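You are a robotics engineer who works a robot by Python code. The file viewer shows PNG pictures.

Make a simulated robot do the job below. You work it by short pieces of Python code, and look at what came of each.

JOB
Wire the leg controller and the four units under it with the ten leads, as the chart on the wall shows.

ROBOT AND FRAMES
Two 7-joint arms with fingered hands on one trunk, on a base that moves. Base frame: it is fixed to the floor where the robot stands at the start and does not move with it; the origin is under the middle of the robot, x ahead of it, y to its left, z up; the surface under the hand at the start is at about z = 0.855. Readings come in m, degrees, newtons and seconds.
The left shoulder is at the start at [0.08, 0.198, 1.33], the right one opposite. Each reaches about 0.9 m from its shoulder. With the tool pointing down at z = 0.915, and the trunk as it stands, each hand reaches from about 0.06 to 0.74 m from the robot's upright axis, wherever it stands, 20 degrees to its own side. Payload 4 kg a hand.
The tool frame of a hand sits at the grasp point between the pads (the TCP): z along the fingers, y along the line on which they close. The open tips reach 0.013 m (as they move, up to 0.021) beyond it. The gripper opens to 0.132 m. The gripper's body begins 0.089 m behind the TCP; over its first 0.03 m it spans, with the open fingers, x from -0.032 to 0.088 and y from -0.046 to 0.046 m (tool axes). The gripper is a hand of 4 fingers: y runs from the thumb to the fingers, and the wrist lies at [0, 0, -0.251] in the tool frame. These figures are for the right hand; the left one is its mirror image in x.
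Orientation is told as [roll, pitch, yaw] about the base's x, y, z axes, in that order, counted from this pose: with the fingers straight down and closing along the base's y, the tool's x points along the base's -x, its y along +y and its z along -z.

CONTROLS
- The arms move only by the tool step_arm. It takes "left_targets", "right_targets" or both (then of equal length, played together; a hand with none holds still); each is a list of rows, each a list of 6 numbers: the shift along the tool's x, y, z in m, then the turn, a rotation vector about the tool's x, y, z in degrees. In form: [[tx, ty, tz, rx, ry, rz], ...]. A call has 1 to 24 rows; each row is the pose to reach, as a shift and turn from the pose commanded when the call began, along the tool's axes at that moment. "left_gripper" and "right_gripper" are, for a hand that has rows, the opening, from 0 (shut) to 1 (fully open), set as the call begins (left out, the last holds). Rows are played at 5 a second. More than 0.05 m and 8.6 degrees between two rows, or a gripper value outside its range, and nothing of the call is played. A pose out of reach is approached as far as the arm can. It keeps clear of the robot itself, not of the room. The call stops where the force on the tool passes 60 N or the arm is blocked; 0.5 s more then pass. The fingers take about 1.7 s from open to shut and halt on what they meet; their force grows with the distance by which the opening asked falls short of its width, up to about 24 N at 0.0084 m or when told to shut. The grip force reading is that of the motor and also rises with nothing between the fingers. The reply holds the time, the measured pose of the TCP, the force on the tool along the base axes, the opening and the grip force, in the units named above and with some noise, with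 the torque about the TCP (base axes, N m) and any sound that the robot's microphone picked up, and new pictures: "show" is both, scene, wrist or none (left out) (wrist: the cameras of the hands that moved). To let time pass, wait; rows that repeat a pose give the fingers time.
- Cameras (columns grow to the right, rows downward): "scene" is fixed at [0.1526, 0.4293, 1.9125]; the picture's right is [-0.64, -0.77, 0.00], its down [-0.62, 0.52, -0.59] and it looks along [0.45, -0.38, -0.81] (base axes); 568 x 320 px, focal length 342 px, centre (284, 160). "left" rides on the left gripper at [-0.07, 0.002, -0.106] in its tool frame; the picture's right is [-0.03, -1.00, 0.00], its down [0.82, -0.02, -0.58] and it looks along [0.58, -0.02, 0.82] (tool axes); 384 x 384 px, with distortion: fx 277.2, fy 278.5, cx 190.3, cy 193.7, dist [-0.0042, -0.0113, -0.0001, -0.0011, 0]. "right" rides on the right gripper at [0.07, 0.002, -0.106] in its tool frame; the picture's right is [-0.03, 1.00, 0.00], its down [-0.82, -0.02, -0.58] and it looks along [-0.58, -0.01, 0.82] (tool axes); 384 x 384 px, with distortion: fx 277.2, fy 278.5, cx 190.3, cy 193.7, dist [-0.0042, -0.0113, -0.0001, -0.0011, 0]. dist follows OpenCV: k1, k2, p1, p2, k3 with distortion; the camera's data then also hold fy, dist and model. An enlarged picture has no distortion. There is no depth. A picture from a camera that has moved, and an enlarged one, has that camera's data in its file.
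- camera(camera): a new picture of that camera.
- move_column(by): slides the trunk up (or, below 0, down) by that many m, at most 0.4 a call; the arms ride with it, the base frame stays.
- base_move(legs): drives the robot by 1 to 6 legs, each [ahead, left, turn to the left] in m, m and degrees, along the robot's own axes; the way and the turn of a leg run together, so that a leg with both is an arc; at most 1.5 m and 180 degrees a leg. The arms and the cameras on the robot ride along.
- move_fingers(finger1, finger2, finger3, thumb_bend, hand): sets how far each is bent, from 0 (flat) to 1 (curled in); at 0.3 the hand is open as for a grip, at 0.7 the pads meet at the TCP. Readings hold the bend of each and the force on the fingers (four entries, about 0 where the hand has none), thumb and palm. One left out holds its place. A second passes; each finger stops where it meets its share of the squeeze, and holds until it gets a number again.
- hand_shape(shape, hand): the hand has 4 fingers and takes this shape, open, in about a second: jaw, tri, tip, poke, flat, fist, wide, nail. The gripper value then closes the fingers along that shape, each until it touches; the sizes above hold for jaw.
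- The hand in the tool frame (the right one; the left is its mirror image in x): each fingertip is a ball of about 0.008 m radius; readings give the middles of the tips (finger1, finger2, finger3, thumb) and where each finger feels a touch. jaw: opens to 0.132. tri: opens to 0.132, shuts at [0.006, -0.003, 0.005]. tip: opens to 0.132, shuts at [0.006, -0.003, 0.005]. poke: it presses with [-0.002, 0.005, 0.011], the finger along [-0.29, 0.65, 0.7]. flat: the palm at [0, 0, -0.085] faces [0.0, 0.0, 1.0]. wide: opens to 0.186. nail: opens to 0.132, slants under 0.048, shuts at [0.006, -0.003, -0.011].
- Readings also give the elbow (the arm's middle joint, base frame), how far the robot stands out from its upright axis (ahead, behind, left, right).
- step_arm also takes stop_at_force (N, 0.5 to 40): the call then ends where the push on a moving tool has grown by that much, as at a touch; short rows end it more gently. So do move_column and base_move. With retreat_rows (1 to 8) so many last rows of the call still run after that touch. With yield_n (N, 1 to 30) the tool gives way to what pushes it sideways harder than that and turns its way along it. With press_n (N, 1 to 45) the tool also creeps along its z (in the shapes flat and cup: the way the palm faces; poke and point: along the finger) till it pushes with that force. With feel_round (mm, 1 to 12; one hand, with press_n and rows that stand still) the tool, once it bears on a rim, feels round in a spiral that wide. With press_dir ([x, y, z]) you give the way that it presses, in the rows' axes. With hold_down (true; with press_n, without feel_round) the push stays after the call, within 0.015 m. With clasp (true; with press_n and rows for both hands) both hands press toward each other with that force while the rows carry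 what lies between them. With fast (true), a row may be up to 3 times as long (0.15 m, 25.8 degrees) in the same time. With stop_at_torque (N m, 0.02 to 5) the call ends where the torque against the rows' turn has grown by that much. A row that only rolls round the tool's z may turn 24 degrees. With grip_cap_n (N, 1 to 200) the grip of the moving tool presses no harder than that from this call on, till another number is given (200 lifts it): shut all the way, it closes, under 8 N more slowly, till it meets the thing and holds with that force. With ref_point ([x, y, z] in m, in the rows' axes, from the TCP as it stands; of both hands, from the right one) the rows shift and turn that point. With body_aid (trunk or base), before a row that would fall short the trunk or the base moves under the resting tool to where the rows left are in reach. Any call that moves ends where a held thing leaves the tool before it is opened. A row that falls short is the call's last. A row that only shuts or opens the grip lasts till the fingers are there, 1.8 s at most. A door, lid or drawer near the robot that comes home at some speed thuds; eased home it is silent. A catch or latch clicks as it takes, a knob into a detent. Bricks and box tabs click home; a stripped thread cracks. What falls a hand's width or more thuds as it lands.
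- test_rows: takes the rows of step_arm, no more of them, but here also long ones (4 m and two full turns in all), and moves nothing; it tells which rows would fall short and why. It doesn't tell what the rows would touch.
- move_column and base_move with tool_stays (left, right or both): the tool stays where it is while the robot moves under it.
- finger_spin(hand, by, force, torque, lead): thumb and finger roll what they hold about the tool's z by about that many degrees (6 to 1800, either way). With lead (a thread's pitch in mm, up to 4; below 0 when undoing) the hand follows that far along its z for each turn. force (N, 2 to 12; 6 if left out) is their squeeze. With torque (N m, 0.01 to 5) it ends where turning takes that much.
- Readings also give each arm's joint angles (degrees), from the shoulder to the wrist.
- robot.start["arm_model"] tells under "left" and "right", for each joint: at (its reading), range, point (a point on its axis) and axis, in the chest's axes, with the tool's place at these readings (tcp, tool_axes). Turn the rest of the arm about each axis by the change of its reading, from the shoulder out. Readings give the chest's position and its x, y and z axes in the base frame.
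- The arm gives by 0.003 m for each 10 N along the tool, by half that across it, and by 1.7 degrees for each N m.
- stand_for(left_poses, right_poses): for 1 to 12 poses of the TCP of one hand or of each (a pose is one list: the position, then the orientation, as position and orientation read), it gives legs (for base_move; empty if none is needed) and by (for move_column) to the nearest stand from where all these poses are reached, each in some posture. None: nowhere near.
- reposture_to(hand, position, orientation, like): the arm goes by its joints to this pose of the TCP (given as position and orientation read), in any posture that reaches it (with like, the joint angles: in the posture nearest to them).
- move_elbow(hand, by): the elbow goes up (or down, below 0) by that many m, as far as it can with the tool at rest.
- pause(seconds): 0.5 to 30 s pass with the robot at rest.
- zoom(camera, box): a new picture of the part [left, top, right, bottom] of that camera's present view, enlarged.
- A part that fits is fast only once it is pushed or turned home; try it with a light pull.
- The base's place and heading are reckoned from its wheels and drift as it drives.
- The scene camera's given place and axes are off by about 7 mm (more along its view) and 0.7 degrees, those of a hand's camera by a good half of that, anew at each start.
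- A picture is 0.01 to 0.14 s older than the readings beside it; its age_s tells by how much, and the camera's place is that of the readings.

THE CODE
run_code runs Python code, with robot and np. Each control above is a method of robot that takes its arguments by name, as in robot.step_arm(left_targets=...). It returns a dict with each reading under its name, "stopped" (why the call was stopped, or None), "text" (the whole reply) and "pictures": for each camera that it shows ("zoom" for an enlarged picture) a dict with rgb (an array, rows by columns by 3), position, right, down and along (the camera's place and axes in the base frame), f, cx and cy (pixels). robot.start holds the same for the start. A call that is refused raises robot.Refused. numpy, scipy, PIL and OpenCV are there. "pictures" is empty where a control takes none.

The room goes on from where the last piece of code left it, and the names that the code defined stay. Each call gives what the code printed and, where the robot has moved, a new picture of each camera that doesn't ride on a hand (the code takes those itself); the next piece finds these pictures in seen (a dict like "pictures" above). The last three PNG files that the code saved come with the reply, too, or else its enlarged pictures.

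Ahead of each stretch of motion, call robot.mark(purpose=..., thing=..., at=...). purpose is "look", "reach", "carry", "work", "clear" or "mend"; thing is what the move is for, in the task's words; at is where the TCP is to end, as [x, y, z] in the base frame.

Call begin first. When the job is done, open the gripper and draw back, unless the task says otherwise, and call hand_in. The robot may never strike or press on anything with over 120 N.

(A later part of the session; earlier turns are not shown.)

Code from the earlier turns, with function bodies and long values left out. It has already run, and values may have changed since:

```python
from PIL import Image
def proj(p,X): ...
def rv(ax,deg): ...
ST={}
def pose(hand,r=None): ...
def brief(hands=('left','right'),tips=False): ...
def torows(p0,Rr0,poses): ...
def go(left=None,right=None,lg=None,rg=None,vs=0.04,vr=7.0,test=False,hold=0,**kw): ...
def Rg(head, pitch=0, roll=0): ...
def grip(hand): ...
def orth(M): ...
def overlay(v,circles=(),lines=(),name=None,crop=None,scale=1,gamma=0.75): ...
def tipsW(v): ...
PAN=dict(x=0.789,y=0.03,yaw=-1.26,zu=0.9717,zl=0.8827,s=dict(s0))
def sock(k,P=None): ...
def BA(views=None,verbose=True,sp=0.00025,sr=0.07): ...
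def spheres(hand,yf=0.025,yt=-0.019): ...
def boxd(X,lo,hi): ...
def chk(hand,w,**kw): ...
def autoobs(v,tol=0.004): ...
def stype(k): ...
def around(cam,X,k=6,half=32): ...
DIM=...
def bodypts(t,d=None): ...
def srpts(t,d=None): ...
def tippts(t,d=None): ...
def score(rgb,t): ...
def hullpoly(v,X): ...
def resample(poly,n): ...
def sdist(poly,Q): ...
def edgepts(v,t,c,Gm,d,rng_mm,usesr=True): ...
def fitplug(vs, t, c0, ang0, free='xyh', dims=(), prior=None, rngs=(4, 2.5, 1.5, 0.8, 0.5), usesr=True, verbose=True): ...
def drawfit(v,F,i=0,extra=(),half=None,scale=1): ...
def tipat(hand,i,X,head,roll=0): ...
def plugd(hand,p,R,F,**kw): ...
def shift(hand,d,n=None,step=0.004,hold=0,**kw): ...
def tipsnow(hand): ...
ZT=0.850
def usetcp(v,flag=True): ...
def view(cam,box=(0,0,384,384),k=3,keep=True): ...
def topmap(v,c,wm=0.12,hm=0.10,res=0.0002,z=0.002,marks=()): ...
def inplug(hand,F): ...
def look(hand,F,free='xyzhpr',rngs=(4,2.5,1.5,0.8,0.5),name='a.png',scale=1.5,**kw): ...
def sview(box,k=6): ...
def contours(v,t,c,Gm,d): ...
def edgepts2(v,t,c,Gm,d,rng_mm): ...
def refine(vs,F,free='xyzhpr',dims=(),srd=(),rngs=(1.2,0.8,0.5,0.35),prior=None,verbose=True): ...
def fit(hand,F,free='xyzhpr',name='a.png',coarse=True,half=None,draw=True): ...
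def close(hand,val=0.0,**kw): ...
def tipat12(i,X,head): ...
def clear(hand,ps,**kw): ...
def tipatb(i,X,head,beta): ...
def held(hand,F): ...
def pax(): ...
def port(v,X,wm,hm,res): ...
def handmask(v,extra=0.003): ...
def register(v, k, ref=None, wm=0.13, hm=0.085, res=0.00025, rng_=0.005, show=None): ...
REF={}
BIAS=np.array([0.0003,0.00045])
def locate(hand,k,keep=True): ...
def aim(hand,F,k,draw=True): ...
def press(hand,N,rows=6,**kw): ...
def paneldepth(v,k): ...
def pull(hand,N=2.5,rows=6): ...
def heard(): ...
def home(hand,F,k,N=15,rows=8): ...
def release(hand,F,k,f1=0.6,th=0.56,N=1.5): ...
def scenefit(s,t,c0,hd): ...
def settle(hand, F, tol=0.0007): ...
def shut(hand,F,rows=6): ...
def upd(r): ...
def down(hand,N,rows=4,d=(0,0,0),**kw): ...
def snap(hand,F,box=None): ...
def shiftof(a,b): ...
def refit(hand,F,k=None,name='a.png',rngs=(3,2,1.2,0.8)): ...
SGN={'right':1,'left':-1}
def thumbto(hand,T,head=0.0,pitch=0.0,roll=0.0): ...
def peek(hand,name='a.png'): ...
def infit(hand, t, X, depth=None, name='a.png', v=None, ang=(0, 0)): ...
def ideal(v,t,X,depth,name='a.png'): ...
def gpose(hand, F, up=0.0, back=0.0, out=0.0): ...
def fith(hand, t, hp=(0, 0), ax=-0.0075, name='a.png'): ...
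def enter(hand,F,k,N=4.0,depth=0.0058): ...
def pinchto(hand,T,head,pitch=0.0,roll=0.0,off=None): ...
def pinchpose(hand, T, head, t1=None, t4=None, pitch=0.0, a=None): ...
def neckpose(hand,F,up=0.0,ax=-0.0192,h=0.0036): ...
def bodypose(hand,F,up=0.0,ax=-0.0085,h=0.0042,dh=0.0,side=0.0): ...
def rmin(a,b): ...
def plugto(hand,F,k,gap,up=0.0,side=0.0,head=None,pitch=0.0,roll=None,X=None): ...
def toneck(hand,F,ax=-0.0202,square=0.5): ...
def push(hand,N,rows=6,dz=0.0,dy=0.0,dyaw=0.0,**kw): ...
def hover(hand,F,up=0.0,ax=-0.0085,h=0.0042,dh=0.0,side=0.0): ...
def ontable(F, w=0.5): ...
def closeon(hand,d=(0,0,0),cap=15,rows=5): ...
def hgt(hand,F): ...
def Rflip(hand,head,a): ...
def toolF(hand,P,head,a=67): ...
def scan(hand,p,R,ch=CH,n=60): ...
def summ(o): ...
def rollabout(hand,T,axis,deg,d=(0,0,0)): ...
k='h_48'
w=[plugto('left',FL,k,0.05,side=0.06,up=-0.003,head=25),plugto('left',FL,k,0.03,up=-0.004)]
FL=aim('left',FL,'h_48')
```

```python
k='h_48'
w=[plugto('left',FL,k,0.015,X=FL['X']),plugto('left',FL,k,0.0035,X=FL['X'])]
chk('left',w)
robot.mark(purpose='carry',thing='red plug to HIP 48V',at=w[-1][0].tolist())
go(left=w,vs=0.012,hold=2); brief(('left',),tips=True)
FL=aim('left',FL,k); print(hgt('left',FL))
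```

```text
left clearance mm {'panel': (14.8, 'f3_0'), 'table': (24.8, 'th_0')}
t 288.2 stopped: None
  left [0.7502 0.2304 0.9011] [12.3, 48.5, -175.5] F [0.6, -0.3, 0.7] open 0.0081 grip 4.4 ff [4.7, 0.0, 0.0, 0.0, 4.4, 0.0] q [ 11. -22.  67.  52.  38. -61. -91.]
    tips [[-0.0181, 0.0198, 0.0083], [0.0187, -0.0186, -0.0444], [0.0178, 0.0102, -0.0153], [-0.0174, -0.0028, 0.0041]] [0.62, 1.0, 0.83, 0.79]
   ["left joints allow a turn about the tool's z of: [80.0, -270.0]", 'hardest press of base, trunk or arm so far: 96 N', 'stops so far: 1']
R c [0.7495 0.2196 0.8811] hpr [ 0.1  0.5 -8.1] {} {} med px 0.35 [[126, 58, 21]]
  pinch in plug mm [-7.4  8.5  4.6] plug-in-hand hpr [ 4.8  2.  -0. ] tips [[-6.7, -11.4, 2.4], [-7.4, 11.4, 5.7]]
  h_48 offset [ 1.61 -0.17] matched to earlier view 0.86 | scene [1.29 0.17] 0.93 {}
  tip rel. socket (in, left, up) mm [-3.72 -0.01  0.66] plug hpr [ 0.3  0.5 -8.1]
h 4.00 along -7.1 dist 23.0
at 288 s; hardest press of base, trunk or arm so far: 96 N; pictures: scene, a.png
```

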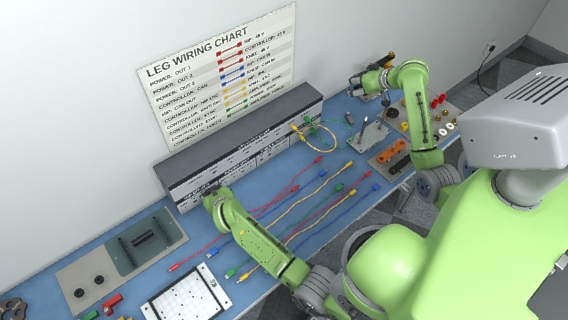

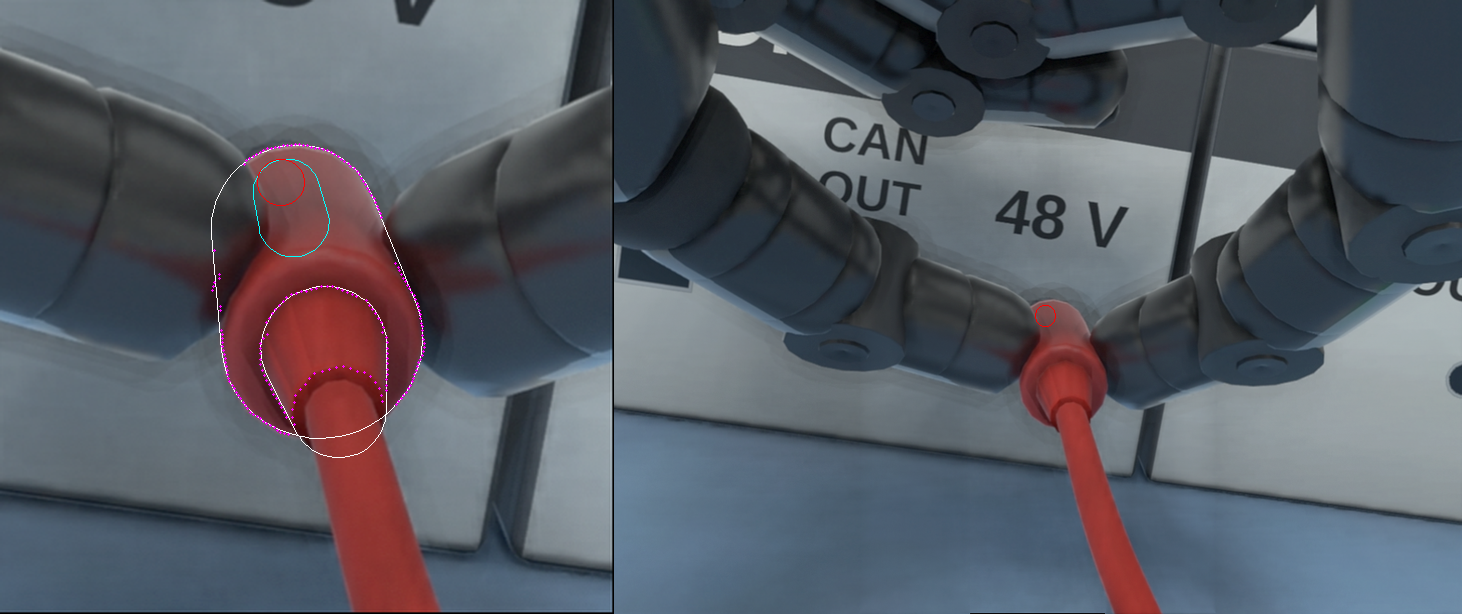

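```python
FL=enter('left',FL,k,N=4.0,depth=0.0085); print(hgt('left',FL)); brief(('left',),tips=True)
```

```text
enter: moved [ 8.1  0.3 -0.4] F [-0.7, -0.4, -0.3] ff [3.9, 0.0, 0.0, 0.0, 3.8, 0.0] [] stopped in row 5 ( of 5
R c [0.7631 0.2194 0.8787] hpr [-1.1 -0.3 -8.1] {} {} med px 0.50 [[101, 25, 1]]
  pinch in plug mm [-13.1   8.5   6.5] plug-in-hand hpr [ 3.6  1.1 -0. ] tips [[-12.0, -11.4, 4.3], [-13.7, 10.6, 8.1]]
  h_48 offset [ 1.13 -0.33] matched to earlier view 0.85 | scene [0.84 0.01] 0.94 {}
  tip rel. socket (in, left, up) mm [ 9.83 -1.14 -2.17] plug hpr [-0.9 -0.3 -8.1]
h 6.13 along -12.9 dist 22.4
t 289.9 stopped: stopped in row 5 (left hand): the force on the tool changed by as much as was asked; the commanded pose now lies on the row's line, as far along as the tool got
  left [0.7583 0.2307 0.9007] [12.3, 48.5, -175.5] F [-0.7, -0.4, -0.3] open 0.0073 grip 3.6 ff [3.9, 0.0, 0.0, 0.0, 3.8, 0.0] q [ 10. -20.  66.  51.  38. -61. -91.]
    tips [[-0.0181, 0.0198, 0.0083], [0.0187, -0.0186, -0.0444], [0.0178, 0.0102, -0.0153], [-0.0173, -0.002, 0.0034]] [0.62, 1.0, 0.83, 0.8]
   ["left joints allow a turn about the tool's z of: [80.0, -270.0]", 'hardest press of base, trunk or arm so far: 96 N', 'stops so far: 1', "stopped in row 5 (left hand): the force on the tool changed by as much as was asked; the commanded pose now lies on the row's line, as far along as the tool got"]
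at 290 s; hardest press of base, trunk or arm so far: 96 N; pictures: scene, a.png
```

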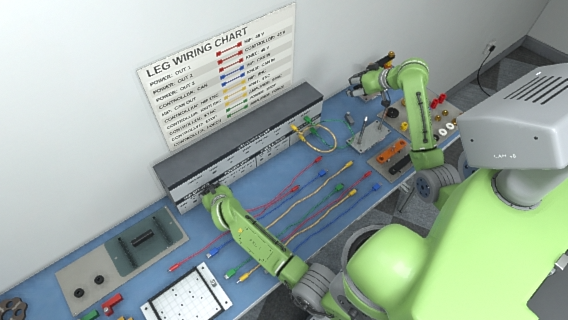

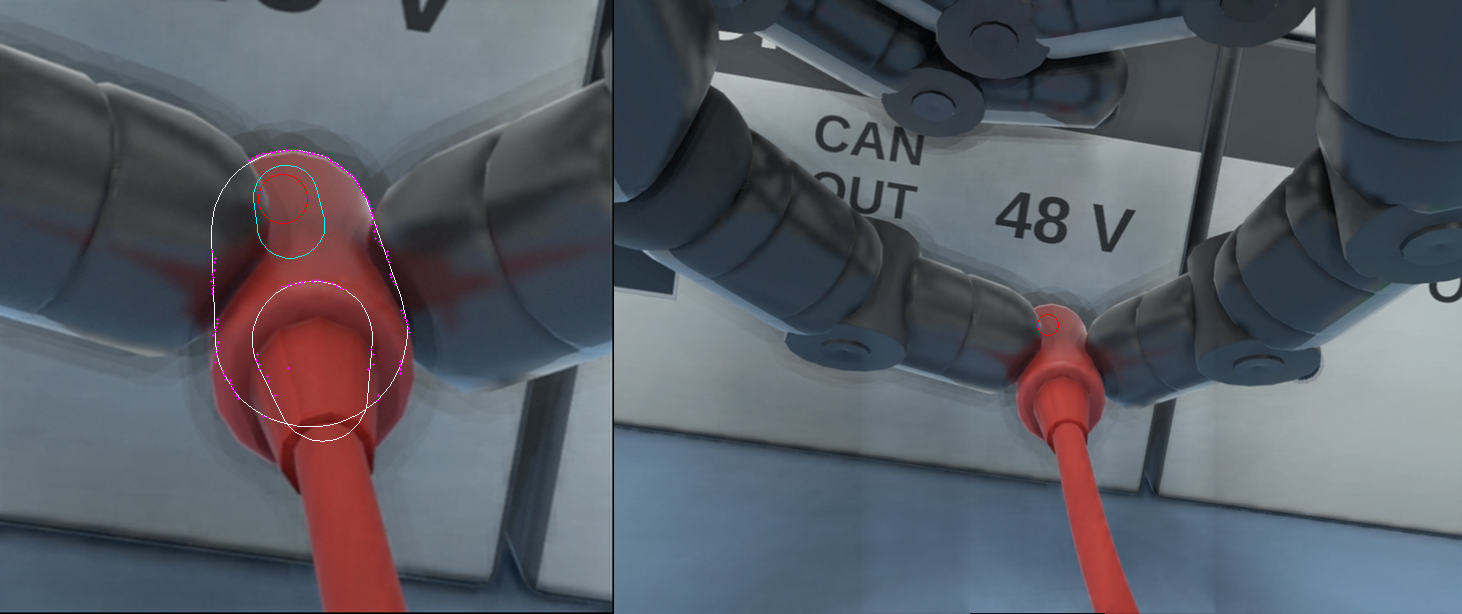

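```python
X=FL['X']; v=around('left',tipsnow('left')[[0,3]].mean(0)+[0.002,0,-0.004],k=4,half=48)
res=[]
for dep in(0.001,0.003,0.005):
  for pt in(0,4,8):
    d=DIM['R']; G=Rg(0,pt,0); c=X+np.array([dep,0,0])-G[:,0]*(d['tl']+d['L']/2)
    F=dict(t='R',c=c,ang=np.array([0,pt,0.]))
    F=refine([v],F,free='xyzhp',rngs=(1.5,1.0,0.7,0.5,0.35),verbose=False)
    e=(F['c']+F['G']@[d['L']/2+d['tl'],0,0]-X)
    print(dep,pt,(e*1000).round(2),F['ang'].round(1),F['n'],round(F['rms'],2)); res.append((sum(F['n'][0])/(0.3+F['rms']),F))
F=max(res,key=lambda a:a[0])[1]; F['v']=v
Image.fromarray(drawfit(v,F,0,extra=[(t_,0.008,'red') for t_ in tipsW(v)[[0,3]]],scale=2)).save('a.png'); print(inplug('left',F),hgt('left',F))
```

```text
0.001 0 [2.61 0.15 0.5 ] [0.2 3.9 0. ] [[127, 61, 21]] 0.37
0.001 4 [2.61 0.15 0.5 ] [0.2 3.9 0. ] [[127, 61, 21]] 0.38
0.001 8 [3.47 0.05 0.44] [0.4 4.6 0. ] [[127, 54, 13]] 0.46
0.003 0 [2.61 0.15 0.5 ] [0.2 3.9 0. ] [[127, 61, 21]] 0.37
0.003 4 [2.61 0.15 0.5 ] [0.2 3.9 0. ] [[127, 61, 21]] 0.37
0.003 8 [2.64 0.14 0.5 ] [0.2 4.  0. ] [[129, 61, 21]] 0.38
0.005 0 [ 9.66 -1.21 -2.13] [-1.5 -0.3  0. ] [[91, 21, 1]] 0.49
0.005 4 [2.61 0.15 0.5 ] [0.2 3.9 0. ] [[127, 61, 21]] 0.38
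0.005 8 [2.61 0.15 0.5 ] [0.2 3.9 0. ] [[129, 61, 21]] 0.37
[[ -4.7 -11.2   5.2]
 [ -5.9  11.1   6. ]] h 5.57 along -5.3 dist 22.4
at 290 s; hardest press of base, trunk or arm so far: 96 N; pictures: a.png
```

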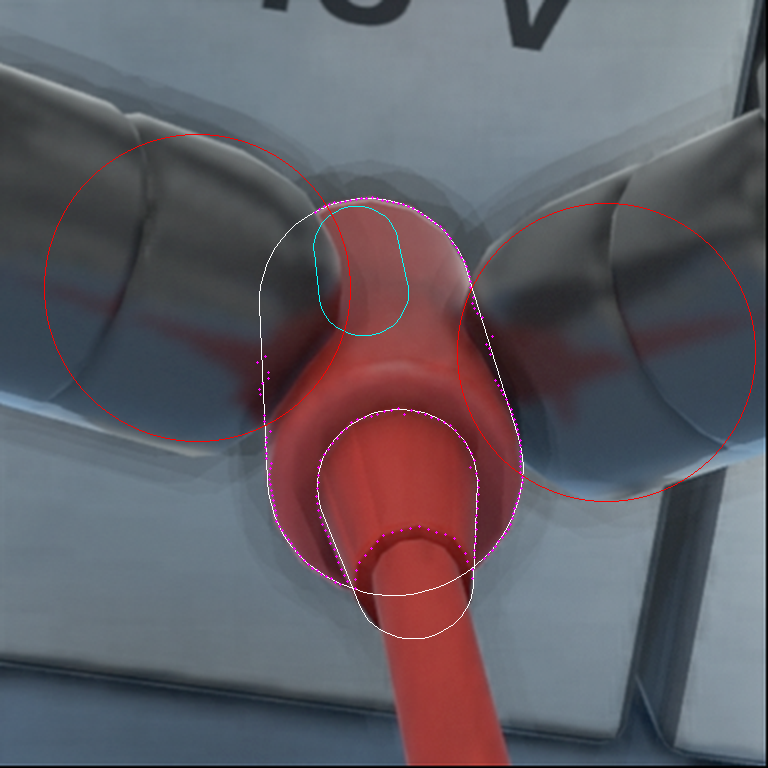

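```python
FL2=F; FL2['X']=X
s=sview((170,165,264,218),k=6); overlay(s,[(X,0.002,'red')],name='a.png',scale=2)
vr_=REF['h_48'][0]; u,w_=proj(vr_,X); a=overlay(vr_,crop=(u-45,w_-45,u+45,w_+45),scale=8,name='b.png',gamma=0.5)
z=(X-vr_['position'])@vr_['along']; print('mm per px in b',z/vr_['f']*1000/8)
print(BIAS)
```

```text
mm per px in b 0.026768405893409033
[0.0003 0.0004]
at 290 s; hardest press of base, trunk or arm so far: 96 N; pictures: a.png, b.png
```

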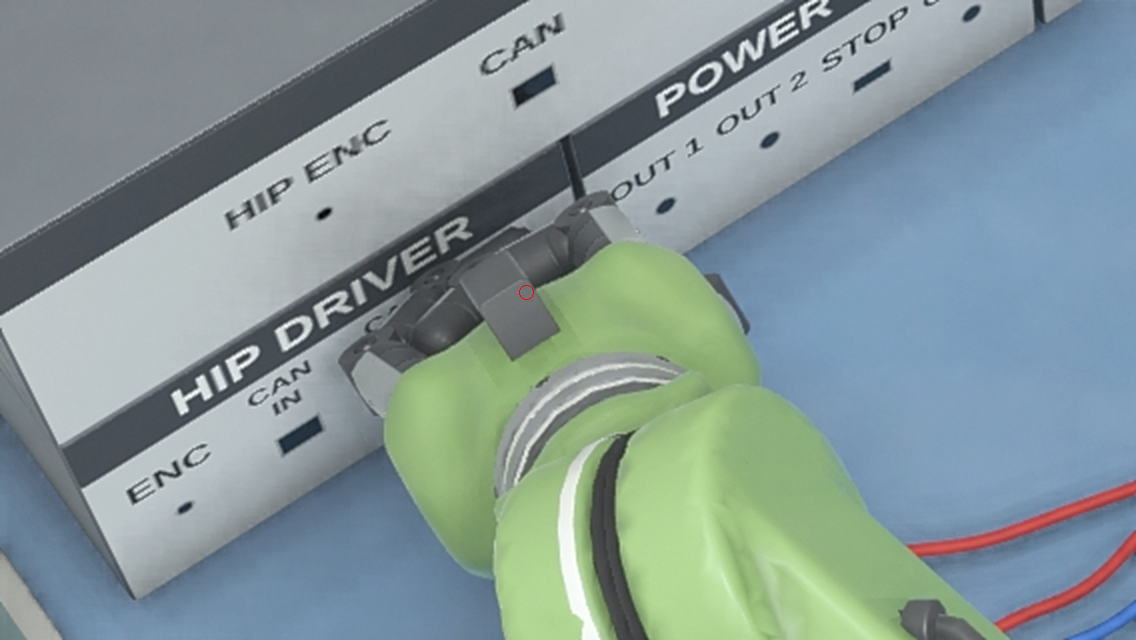

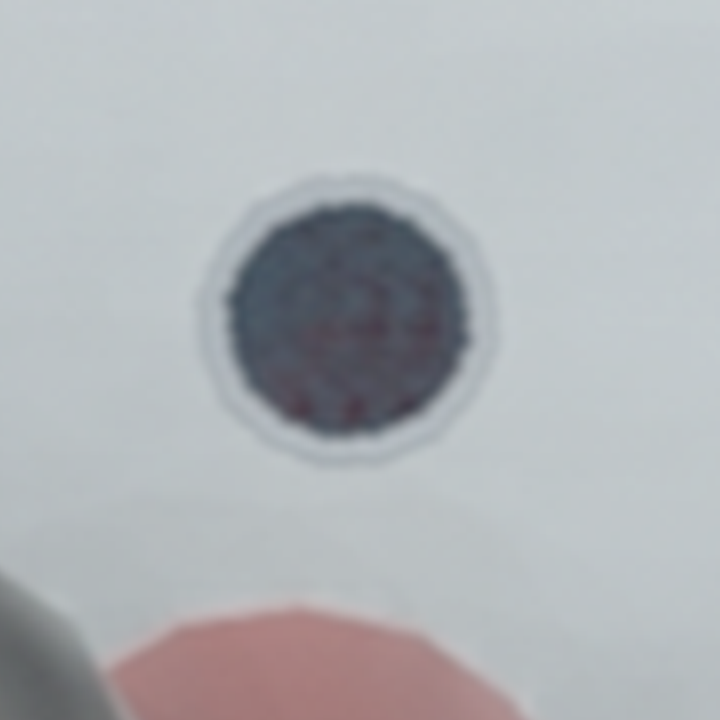

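```python
F=FL2; d=DIM['R']; P,hd,pt,rl=grip('left'); Gh=Rg(hd,pt,rl); F['rel']=(Gh.T@(F['c']-P),Gh.T@F['G'])
tip=F['c']+F['G']@[d['L']/2+d['tl'],0,0]
w=[rollabout('left',tip,[0,1,0],2.0,d=(-0.0013,0,-0.0006))]
chk('left',w)
robot.mark(purpose='work',thing='red plug into HIP 48V',at=(w[0][0]+[0.004,0,0]).tolist())
go(left=w,vs=0.001,vr=1.2); print(ST['left_contact_force'],ST['left_finger forces'])
def reaim(hand,F,k,name='a.png',starts=((0,0),(-1.5,2),(1.5,0),(-3,4))):
    F0=held(hand,F); d=DIM[F['t']]; v=around(hand,F0['c']+F0['G']@[-0.006,0,0],k=4,half=48); best=None
    for dx,dp in starts:
        Fa=dict(t=F['t'],c=F0['c']+np.array([dx,0,-0.3*dp])*1e-3,ang=F0['ang']+[0,dp,0])
        Fa=refine([v],Fa,free='xyzhp' if F['t'] in 'RY' else 'xyzhpr',rngs=(1.5,1.0,0.7,0.5,0.35),verbose=False); sc=sum(Fa['n'][0])/(0.3+Fa['rms'])
        if best is None or sc>best[0]: best=(sc,Fa)
    Fa=best[1]; Fa['v']=v; X,v2=locate(hand,k); Fa['X']=X; Fa['k']=k
    P,hd,pt,rl=grip(hand); Gh=Rg(hd,pt,rl); Fa['rel']=(Gh.T@(Fa['c']-P),Gh.T@Fa['G'])
    Fa['e']=(Fa['c']+Fa['G']@[d['L']/2+d['tl'],0,0]-X)@Rg(PAN['yaw'])
    print('  tip rel (in,left,up)',(Fa['e']*1000).round(2),'hpr',(Fa['ang']-[PAN['yaw'],0,0]).round(1),Fa['n'],'px %.2f'%Fa['rms'],hgt(hand,Fa))
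    if name: Image.fromarray(drawfit(v,Fa,0,extra=[(X,0.002,'red')],scale=2)).save(name)
    return Fa
FL=reaim('left',F,k)
```

```text
left clearance mm {'panel': (6.4, 'f3_0'), 'table': (27.7, 'th_0')}
[0.9, -0.7, -0.4] [3.6, 0.0, 0.1, 0.0, 3.4, 0.0]
  h_48 offset [ 1.11 -0.26] matched to earlier view 0.87 | scene [0.81 0.08] 0.94 {}
  tip rel (in,left,up) [2.07 0.23 0.6 ] hpr [0.3 5.5 0. ] [[116, 59, 21]] px 0.38 h 6.72 along -5.8 dist 21.3
at 291 s; hardest press of base, trunk or arm so far: 96 N; pictures: scene, a.png
```

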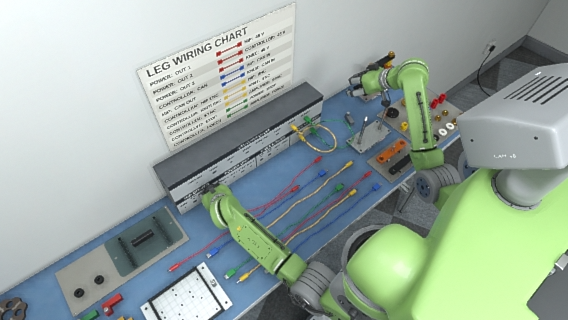

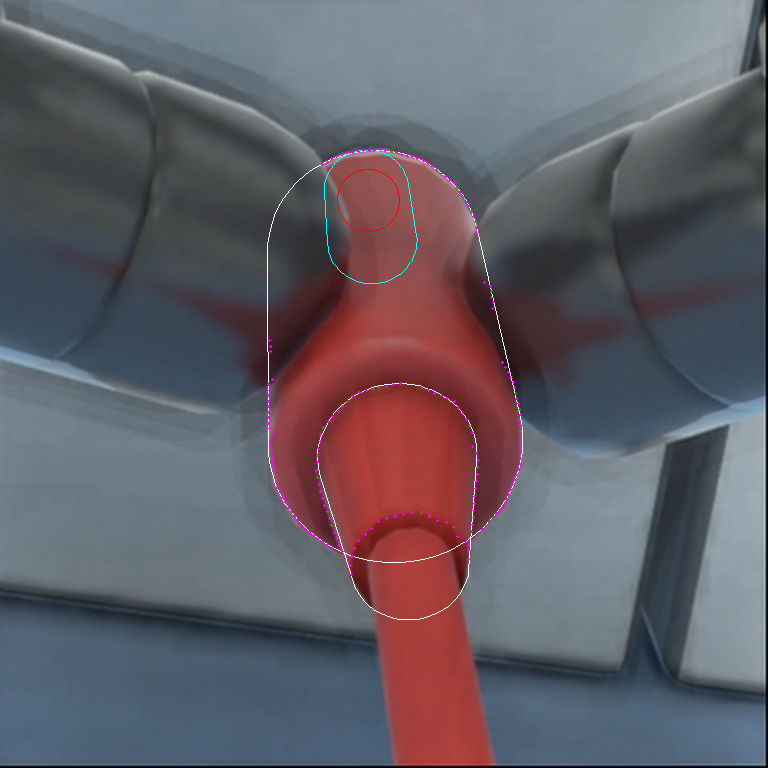

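```python
p,R=pose('left'); T=tipsnow('left')[[0,3]]; print(T)
dz=0.8565+0.0066-T[:,2].mean(); print(dz)
rows=[np.r_[R.T@np.array(d_),0,0,0].tolist() for d_ in([-0.007,0,-0.003],[-0.009,0,dz])]
robot.mark(purpose='mend',thing='red plug, slipping in the pinch',at=(p+[-0.009,0,dz]).tolist())
upd(robot.step_arm(left_targets=rows)); brief(('left',),tips=True)
FL=fith('left','R',hp=(4,0),ax=-0.006); print(hgt('left',FL),FL['ang'])
```

```text
[[0.7492 0.2099 0.8854]
 [0.7487 0.2312 0.8851]]
-0.022176221999114953
t 291.8 stopped: stopped in row 2 (left hand): the held thing left the tool; the commanded pose is now the measured one
  left [0.751  0.2302 0.8952] [12.3, 46.7, -175.4] F [-0.5, -0.4, -0.6] open 0.0004 grip 0.1 ff [0.0, 0.0, 0.0, 0.1, 0.0, 0.0] q [ 10. -20.  67.  51.  38. -63. -90.]
    tips [[-0.0187, 0.0132, 0.0061], [0.0187, -0.0186, -0.0444], [0.0178, 0.0102, -0.0153], [-0.0183, -0.0001, 0.0016]] [0.67, 1.0, 0.83, 0.82]
   ["left joints allow a turn about the tool's z of: [90.0, -270.0]", 'hardest press of base, trunk or arm so far: 96 N', 'stops so far: 1', 'stopped in row 2 (left hand): the held thing left the tool; the commanded pose is now the measured one']
R [0.7292 0.2234 0.8831] n [[34, 3, 11]] px 0.32 plug-in-hand hpr [ 2.5 -2.6 -0.1] tips [[13.1, -7.2, -3.6], [10.3, 6.3, -0.5]]
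h 1.85 along 11.7 dist 14.0 [-2.673  -5.4991 -8.4098]
at 292 s; hardest press of base, trunk or arm so far: 96 N; pictures: scene, a.png
```

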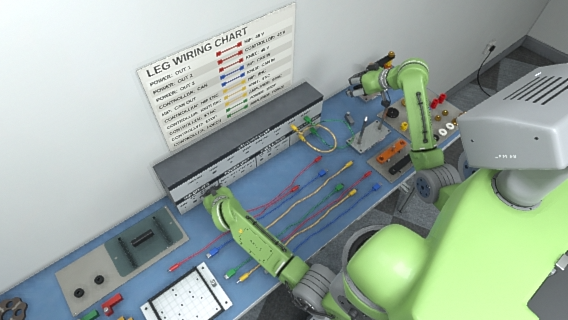

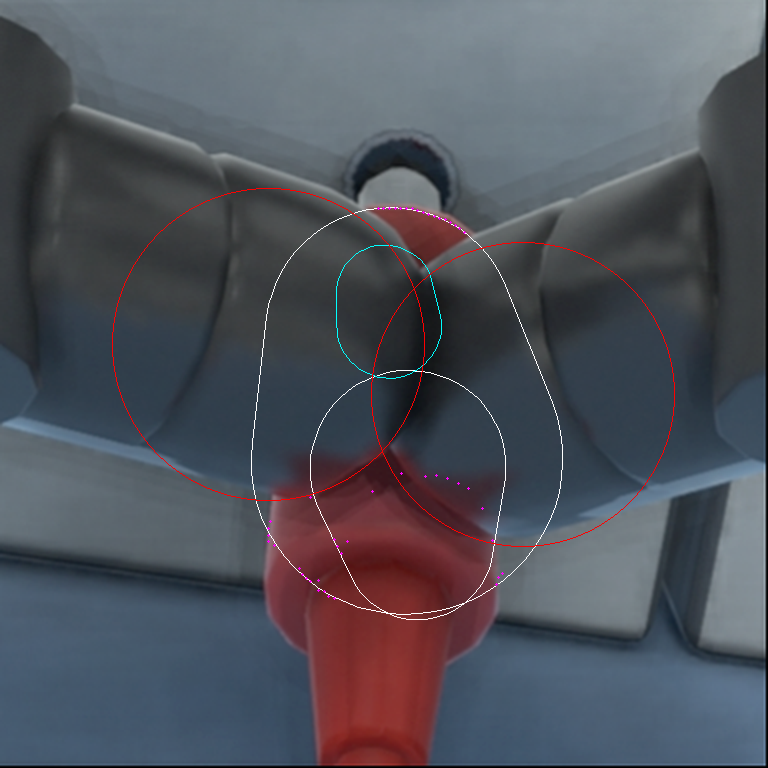

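```python
vv=view('left',k=3,keep=False); overlay(vv,name='b.png')
X,_=locate('left',k)
v=around('left',X+[-0.028,0,-0.008],k=4,half=48); res=[]
for dep in(-0.001,0.001,0.003):
  for pt in(8,13,18,23,28):
    d=DIM['R']; G=Rg(0,pt,0); c=X+np.array([dep,0,-0.0003])-G[:,0]*(d['tl']+d['L']/2)
    F=dict(t='R',c=c,ang=np.array([0,pt,0.]))
    try: F=refine([v],F,free='xyzhp',rngs=(1.5,1.0,0.7,0.5,0.35),verbose=False)
    except Exception as e_: continue
    e=(F['c']+F['G']@[d['L']/2+d['tl'],0,0]-X)
    print(dep,pt,(e*1000).round(2),F['ang'].round(1),F['n'],round(F['rms'],2)); res.append((sum(F['n'][0])/(0.3+F['rms']),F))
F=max(res,key=lambda a:a[0])[1]; F['v']=v
Image.fromarray(drawfit(v,F,0,extra=[(X,0.00315,'red')],scale=2)).save('a.png'); print(inplug('left',F))
```

```text
h_48 offset [ 1.46 -0.53] matched to earlier view 0.92 | scene [ 1.16 -0.22] 0.93 {}
-0.001 8 [ 5.09  3.38 -0.92] [5.  9.6 0. ] [[14, 7, 9]] 0.61
-0.001 13 [-6.48  1.22 -2.15] [0.9 6.  0. ] [[37, 18, 7]] 0.39
-0.001 18 [-0.68 -0.12 -1.37] [-1.9 17.   0. ] [[44, 30, 6]] 0.38
-0.001 23 [0.7  0.18 0.36] [-0.6 27.1  0. ] [[71, 46, 19]] 0.39
-0.001 28 [0.71 0.19 0.35] [-0.6 27.1  0. ] [[70, 46, 19]] 0.39
0.001 8 [ 3.04  3.82 -0.34] [5.2 8.8 0. ] [[16, 9, 7]] 0.44
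0.001 13 [-9.15  1.34 -1.84] [0.2 4.2 0. ] [[31, 15, 10]] 0.36
0.001 18 [ 1.7  -0.44 -1.82] [-2.1 17.8  0. ] [[39, 24, 2]] 0.27
0.001 23 [-0.53  0.04  0.15] [-1.2 24.6  0. ] [[66, 44, 21]] 0.39
0.001 28 [0.7  0.18 0.36] [-0.6 27.1  0. ] [[71, 46, 19]] 0.39
0.003 8 [0.66 5.82 1.62] [7.1 8.8 0. ] [[12, 6, 9]] 0.51
0.003 13 [ 0.49  1.66 -3.12] [2.5 6.3 0. ] [[18, 9, 13]] 0.66
0.003 18 [ 4.7  -1.33 -2.81] [-3.5 17.   0. ] [[45, 26, 5]] 0.59
0.003 23 [-1.51 -0.24 -1.2 ] [-2.2 16.9  0. ] [[39, 35, 5]] 0.5
0.003 28 [0.7  0.18 0.36] [-0.6 27.1  0. ] [[71, 46, 19]] 0.39
[[ -9.3  -5.1  14.1]
 [-10.6   8.7  16.3]]
at 292 s; hardest press of base, trunk or arm so far: 96 N; pictures: b.png, a.png
```

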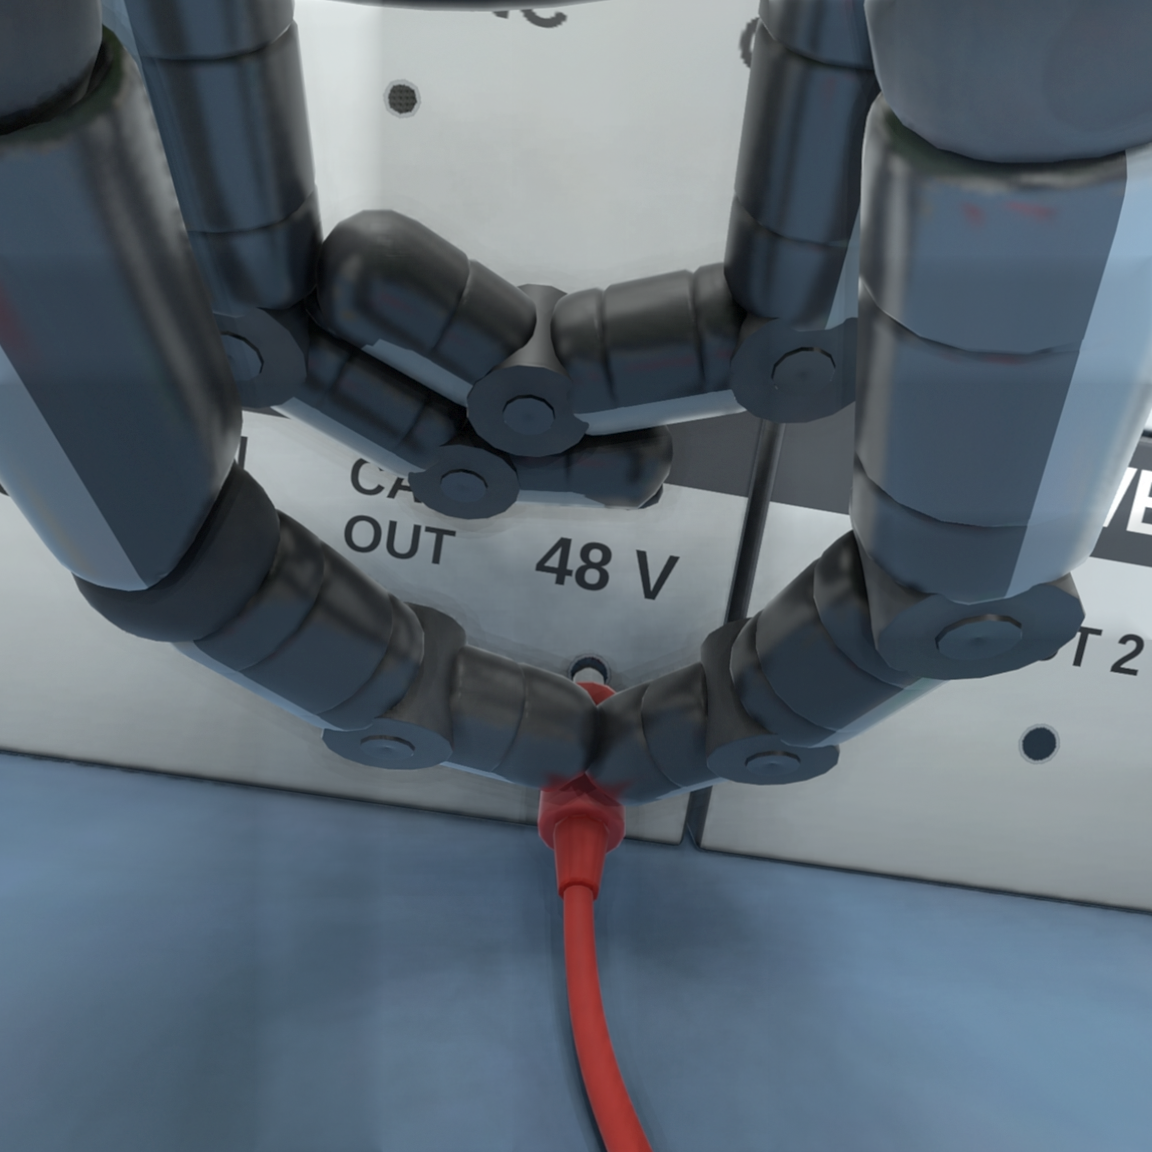

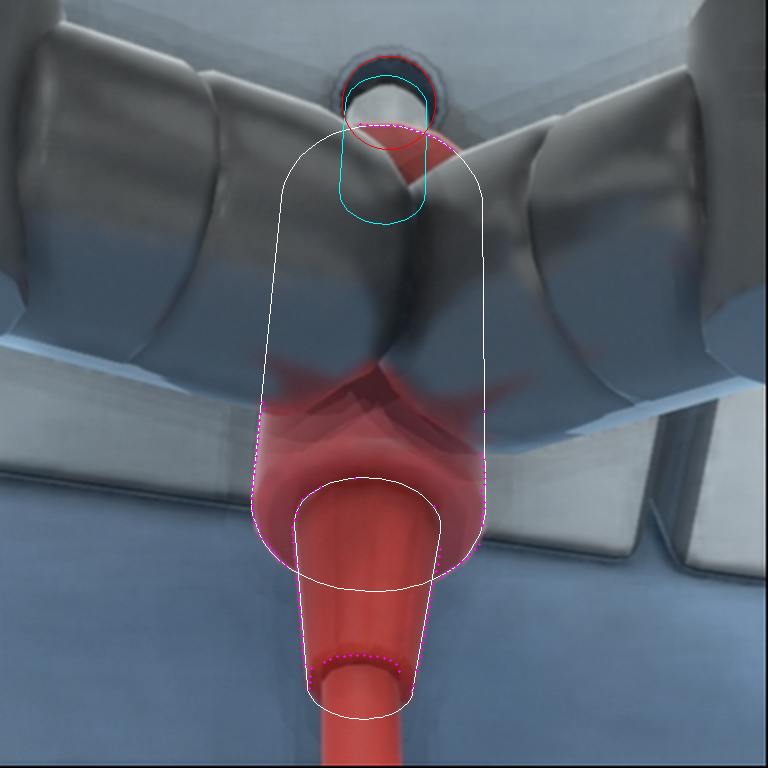

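```python
FP=F; FP['X']=X
T=FP['c']+FP['G']@[-0.0195,0,0.001]; print(T)
robot.mark(purpose='mend',thing='red plug, grip it at the neck',at=(T+[0,0.01,0.015]).tolist())
upd(robot.move_fingers(finger1=0.59,hand='left')); brief(('left',),tips=True)
tp=np.array(ST['left_fingertips'])
Rn=pinchpose('left',T,0.0,[-0.018,0.018,0.0055],[-0.018,-0.002,0.003])[1]
def thumbat(hand,F,a,lat,h,R): return F['c']+F['G']@[a,-SGN[hand]*lat,h]-R@np.array(ST[hand+'_fingertips'][3]),R
w=[thumbat('left',FP,-0.0195,0.0125,0.008,Rn),thumbat('left',FP,-0.0198,0.0108,0.0018,Rn)]
for ww in w: print(((ww[0]+tp[[0,3]]@ww[1].T-FP['c'])@FP['G']*1000).round(1).tolist(),((ww[0]+tp[[0,3]]@ww[1].T)[:,2]-ZT)*1000)
chk('left',w)
go(left=w,vs=0.005,vr=3,hold=1); brief(('left',),tips=True)
v=around('left',X+[-0.028,0,-0.008],k=4,half=48); F=refine([v],FP,free='xyzhp',rngs=(1.5,1.0,0.7,0.5,0.35)); F['v']=v
Image.fromarray(drawfit(v,F,0,extra=[(X,0.00315,'red')]+[(t_,0.008,'red') for t_ in tipsW(v)[[0,3]]],scale=2)).save('a.png'); print(inplug('left',F),inplug('left',FP))
```

```text
[0.7386 0.2203 0.8631]
t 292.6 stopped: None
  left [0.7514 0.2307 0.8958] [12.2, 46.7, -175.4] F [0.7, 0.5, -0.8] open 0.0095 grip 0.2 ff [0.0, 0.0, 0.0, 0.0, 0.0, 0.0] q [ 10. -20.  67.  51.  38. -63. -90.]
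    tips [[-0.0186, 0.026, 0.005], [0.0187, -0.0186, -0.0444], [0.0178, 0.0102, -0.0153], [-0.0184, 0.0014, 0.0021]] [0.59, 1.0, 0.83, 0.83]
   ['hardest press of base, trunk or arm so far: 96 N', 'stops so far: 1']
[[-19.5, -12.3, 8.0], [-19.5, 12.5, 8.0]] [19.2926 19.3342]
[[-19.8, -14.0, 1.8], [-19.8, 10.8, 1.8]] [13.6347 13.6763]
left clearance mm {'panel': (15.3, 'f3_0'), 'table': (6.0, 'f1_0')}
t 293.8 stopped: None
  left [0.7483 0.2336 0.8791] [7.1, 50.1, -179.8] F [-0.3, 0.8, 0.7] open 0.0093 grip 0.0 ff [0.0, 0.0, 0.0, 0.0, 0.2, 0.0] q [ 10. -22.  64.  53.  35. -56. -96.]
    tips [[-0.0186, 0.026, 0.005], [0.0187, -0.0186, -0.0444], [0.0178, 0.0102, -0.0153], [-0.0185, 0.002, 0.001]] [0.59, 1.0, 0.83, 0.83]
   ["left joints allow a turn about the tool's z of: [80.0, -280.0]", 'hardest press of base, trunk or arm so far: 96 N', 'stops so far: 1']
R c [0.7558 0.2196 0.871 ] hpr [ 2.  25.7  0. ] {} {} med px 0.27 [[135, 51, 20]]
[[-19.8 -11.8   1.4]
 [-19.4  12.5   2. ]] [[-19.8 -13.2   1.8]
 [-20.4  11.1   2.9]]
at 294 s; hardest press of base, trunk or arm so far: 96 N; pictures: scene, a.png
```

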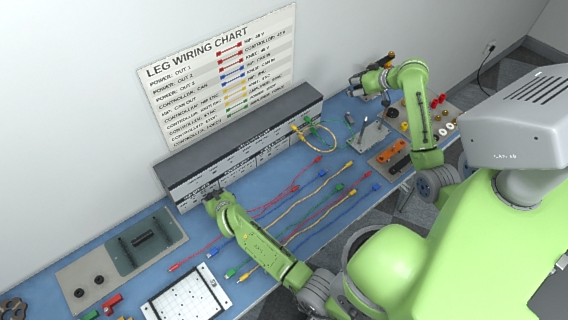

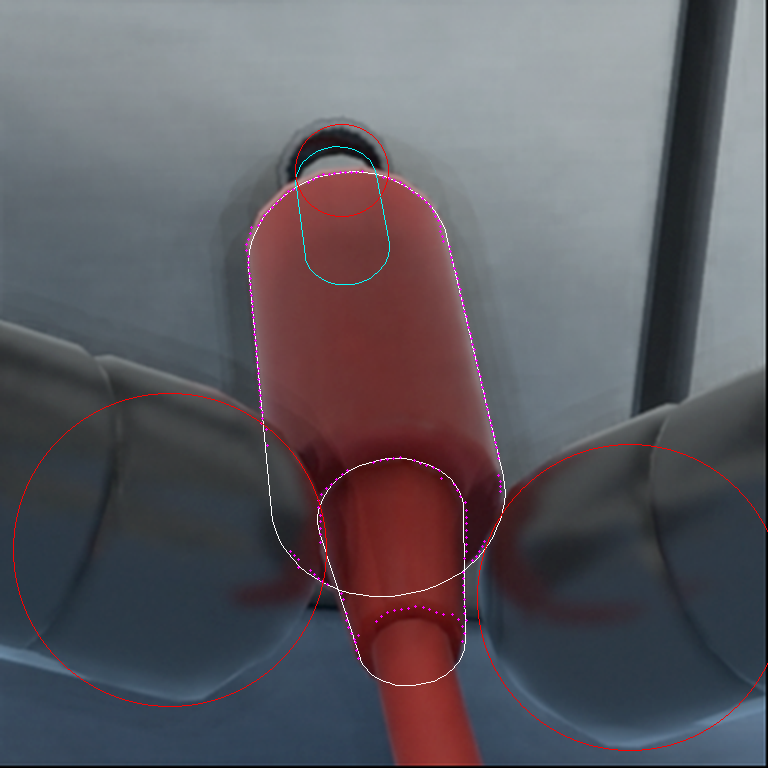

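```python
FP=dict(F,X=X)
upd(robot.move_fingers(finger1=0.715,hand='left')); brief(('left',),tips=True)
def multifit(hand,t,X,deps=(0.001,),pts=(25,),hds=(0,),cen=None,name='a.png',verbose=False):
    d=DIM[t]; v=around(hand,(X+[-0.028,0,-0.008]) if cen is None else cen,k=4,half=48); res=[]
    for dep in deps:
      for pt in pts:
        for hd in hds:
            G=Rg(hd,pt,0); c=X+np.array([dep,0,0])-G[:,0]*(d['tl']+d['L']/2); F=dict(t=t,c=c,ang=np.array([hd,pt,0.]))
            try: F=refine([v],F,free='xyzhp',rngs=(1.5,1.0,0.7,0.5,0.35),verbose=False)
            except Exception: continue
            F['e']=(F['c']+F['G']@[d['L']/2+d['tl'],0,0]-X); res.append((sum(F['n'][0])/(0.3+F['rms']),F))
            if verbose: print(dep,pt,hd,(F['e']*1000).round(2),F['ang'].round(1),F['n'],round(F['rms'],2))
    F=max(res,key=lambda a:a[0])[1]; F['v']=v; F['X']=X
    P,hd,pt,rl=grip(hand); Gh=Rg(hd,pt,rl); F['rel']=(Gh.T@(F['c']-P),Gh.T@F['G'])
    print('  tip rel',(F['e']*1000).round(2),'hp',F['ang'][:2].round(1),F['n'],'px %.2f'%F['rms'],'tips',inplug(hand,F).tolist(),hgt(hand,F))
    if name: Image.fromarray(drawfit(v,F,0,extra=[(X,0.00315,'red')]+[(t_,0.008,'red') for t_ in tipsW(v)[[0,3]]],scale=2)).save(name)
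    return F
X,_=locate('left',k)
F=multifit('left','R',X,deps=(0.001,0.003),pts=(24,27,30),hds=(-2,-5,-8))
```

```text
t 294.8 stopped: None
  left [0.7478 0.2326 0.8784] [7.2, 50.0, 179.9] F [-1.4, -1.4, 0.8] open 0.0049 grip 3.4 ff [4.3, 0.0, 0.0, 0.1, 2.4, 0.0] q [ 10. -22.  64.  53.  35. -56. -96.]
    tips [[-0.0185, 0.0196, 0.0074], [0.0187, -0.0186, -0.0444], [0.0178, 0.0102, -0.0153], [-0.0176, 0.0004, 0.002]] [0.62, 1.0, 0.83, 0.82]
   ['hardest press of base, trunk or arm so far: 96 N', 'stops so far: 1']
  h_48 offset [1.35 0.52] matched to earlier view 0.82 | scene [1.03 0.51] 0.94 {}
  tip rel [0.45 0.1  0.36] hp [-4.7 28.7] [[122, 22, 17]] px 0.21 tips [[-18.1, -10.7, 0.4], [-19.7, 8.8, 4.2]] h 2.43 along -18.9 dist 20.0
at 295 s; hardest press of base, trunk or arm so far: 96 N; pictures: scene, a.png
```

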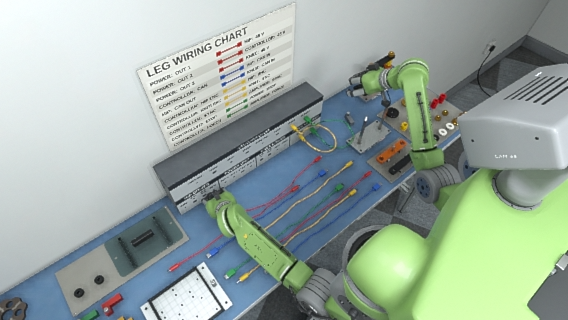

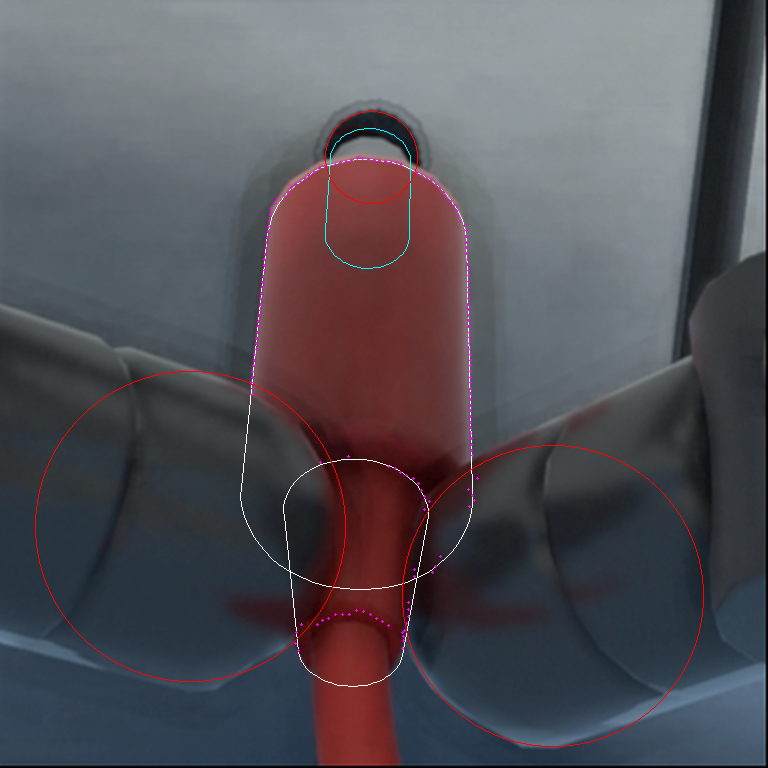

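```python
def swing(hand,F,pitch,yaw=0.0,dtilt=0.0,N=2.5,rows=5,hold=1,dyaw=0.0):
    # swing the pinched neck about the pin's tip to the given pitch/yaw, pressing toward the panel
    p,R=pose(hand); d=DIM[F['t']]; tip=F['c']+F['G']@[d['L']/2+d['tl'],0,0]; al=((tipsnow(hand)[[0,3]].mean(0)-F['c'])@F['G'])[0]
    N0=F['c']+F['G']@[al,0,0]; r=np.linalg.norm(tip-N0); ps=[]
    for s in np.linspace(0,1,rows+1)[1:]:
        Gs=Rg(F['ang'][0]*(1-s)+yaw*s,F['ang'][1]*(1-s)+pitch*s); Q=rv([0,0,1],dyaw*s)@rv([0,1,0],dtilt*s)
        ps.append((tip-Gs[:,0]*r+Q@(p-N0),Q@R))
    print(clear(hand,ps)); ps+=[ps[-1]]*hold; dd=R.T@(Rg(PAN['yaw'])@[1,0,0])
    kw=dict(press_n=N,press_dir=[float(a) for a in dd]) if N else {}
    upd(robot.step_arm(**{hand+'_targets':torows(p,R,ps)},**kw)); print('swing: off plan',((pose(hand)[0]-ps[-1][0])*1000).round(1),'F',ST[hand+'_contact_force'],'ff',ST[hand+'_finger forces'],heard(),ST['stopped'],ST[hand+'_fingertips'])
robot.mark(purpose='work',thing='red plug into HIP 48V',at=(pose('left')[0]+[-0.004,-0.003,0.018]).tolist())
swing('left',F,14,yaw=-1.0,dtilt=6,N=2.0,rows=5)
X,_=locate('left',k)
F=multifit('left','R',X,deps=(0.001,0.003),pts=(11,15,19,23),hds=(1,-2),cen=X+[-0.028,0,-0.004])
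```

```text
{'panel': (17.2, 'f3_0'), 'table': (7.4, 'f1_0')}
swing: off plan [0.4 1.4 0.9] F [-2.5, -0.6, -0.9] ff [4.2, 0.0, 0.0, 0.0, 3.1, 0.0] [] None [[-0.0185, 0.0196, 0.0074], [0.0187, -0.0186, -0.0444], [0.0178, 0.0102, -0.0153], [-0.0185, 0.0004, 0.0026]]
  h_48 offset [0.85 0.45] matched to earlier view 0.95 | scene [0.54 0.71] 0.96 {}
  tip rel [1.3  0.24 0.95] hp [-1.7 13.2] [[111, 31, 15]] px 0.21 tips [[-19.1, -10.4, 0.4], [-20.8, 9.2, 2.6]] h 1.60 along -19.9 dist 19.8
at 296 s; hardest press of base, trunk or arm so far: 96 N; pictures: scene, a.png
```

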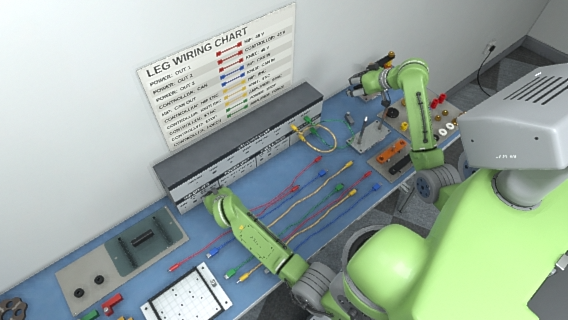

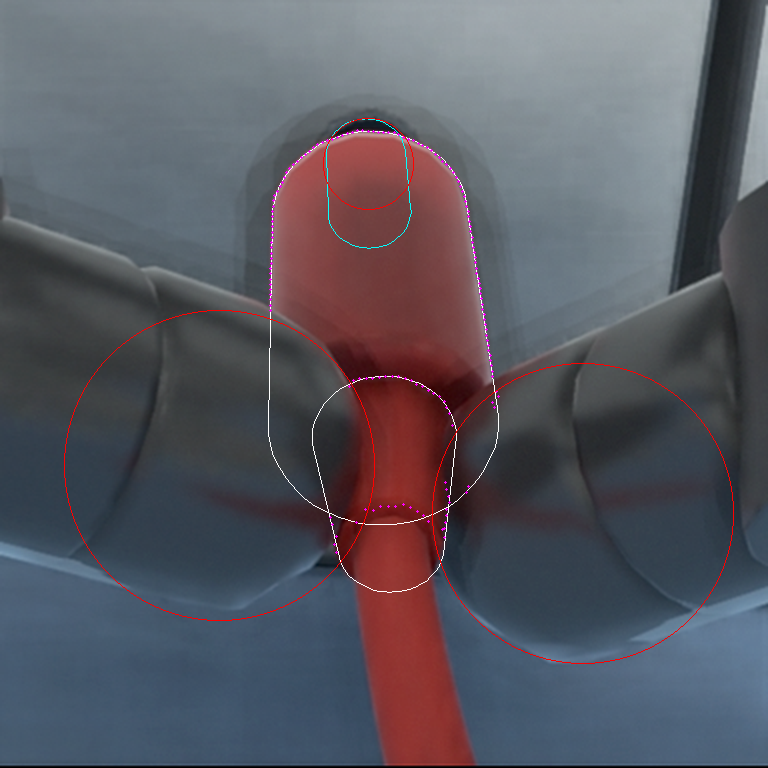

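```python
swing('left',F,0,yaw=PAN['yaw']+1.0,dtilt=3,N=2.5,rows=5,hold=2)
X,_=locate('left',k)
F=multifit('left','R',X,deps=(0.001,0.003,0.005),pts=(-2,1,4),hds=(0,),cen=X+[-0.028,0,0],verbose=True); print(grip('left'))
```

```text
{'panel': (15.8, 'f3_0'), 'table': (18.3, 'f1_0')}
swing: off plan [ 0.8 -0.6  0.3] F [-2.4, 0.2, -0.4] ff [3.6, 0.0, 0.0, 0.0, 3.6, 0.0] [] None [[-0.0185, 0.0196, 0.0074], [0.0187, -0.0186, -0.0444], [0.0178, 0.0102, -0.0153], [-0.0179, 0.0001, 0.0029]]
  h_48 offset [0.78 0.44] matched to earlier view 0.93 | scene [0.48 0.77] 0.95 {}
0.001 -2 0 [2.28 0.11 0.48] [ 1.7 -2.9  0. ] [[105, 26, 14]] 0.35
0.001 1 0 [ 0.43 -0.17  2.04] [-0.7  1.7  0. ] [[81, 10, 5]] 0.46
0.001 4 0 [ 5.05 -0.43  3.15] [ 0.1 14.   0. ] [[86, 8, 0]] 0.42
0.003 -2 0 [2.26 0.11 0.49] [ 1.7 -2.9  0. ] [[103, 27, 14]] 0.36
0.003 1 0 [ 0.62 -0.07  1.94] [-0.1  1.5  0. ] [[89, 9, 5]] 0.47
0.003 4 0 [ 4.61 -0.52  2.79] [-0.6 11.6  0. ] [[87, 9, 0]] 0.41
0.005 -2 0 [ 0.89 -0.13  0.18] [-0.2 -6.3  0. ] [[114, 11, 5]] 0.25
0.005 1 0 [ 0.45 -0.14  1.3 ] [-0.5 -1.7  0. ] [[93, 18, 5]] 0.39
0.005 4 0 [ 4.57 -0.52  2.79] [-0.6 11.5  0. ] [[89, 11, 0]] 0.41
  tip rel [ 0.89 -0.13  0.18] hp [-0.2 -6.3] [[114, 11, 5]] px 0.25 tips [[-18.2, -11.4, -2.9], [-19.3, 8.5, -1.0]] h 1.79 along -18.8 dist 20.0
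(array([0.7362, 0.2288, 0.8822]), np.float64(-5.689893830366517), np.float64(-8.870619576016697), np.float64(-5.12066507407261))
at 298 s; hardest press of base, trunk or arm so far: 96 N; pictures: scene, a.png
```

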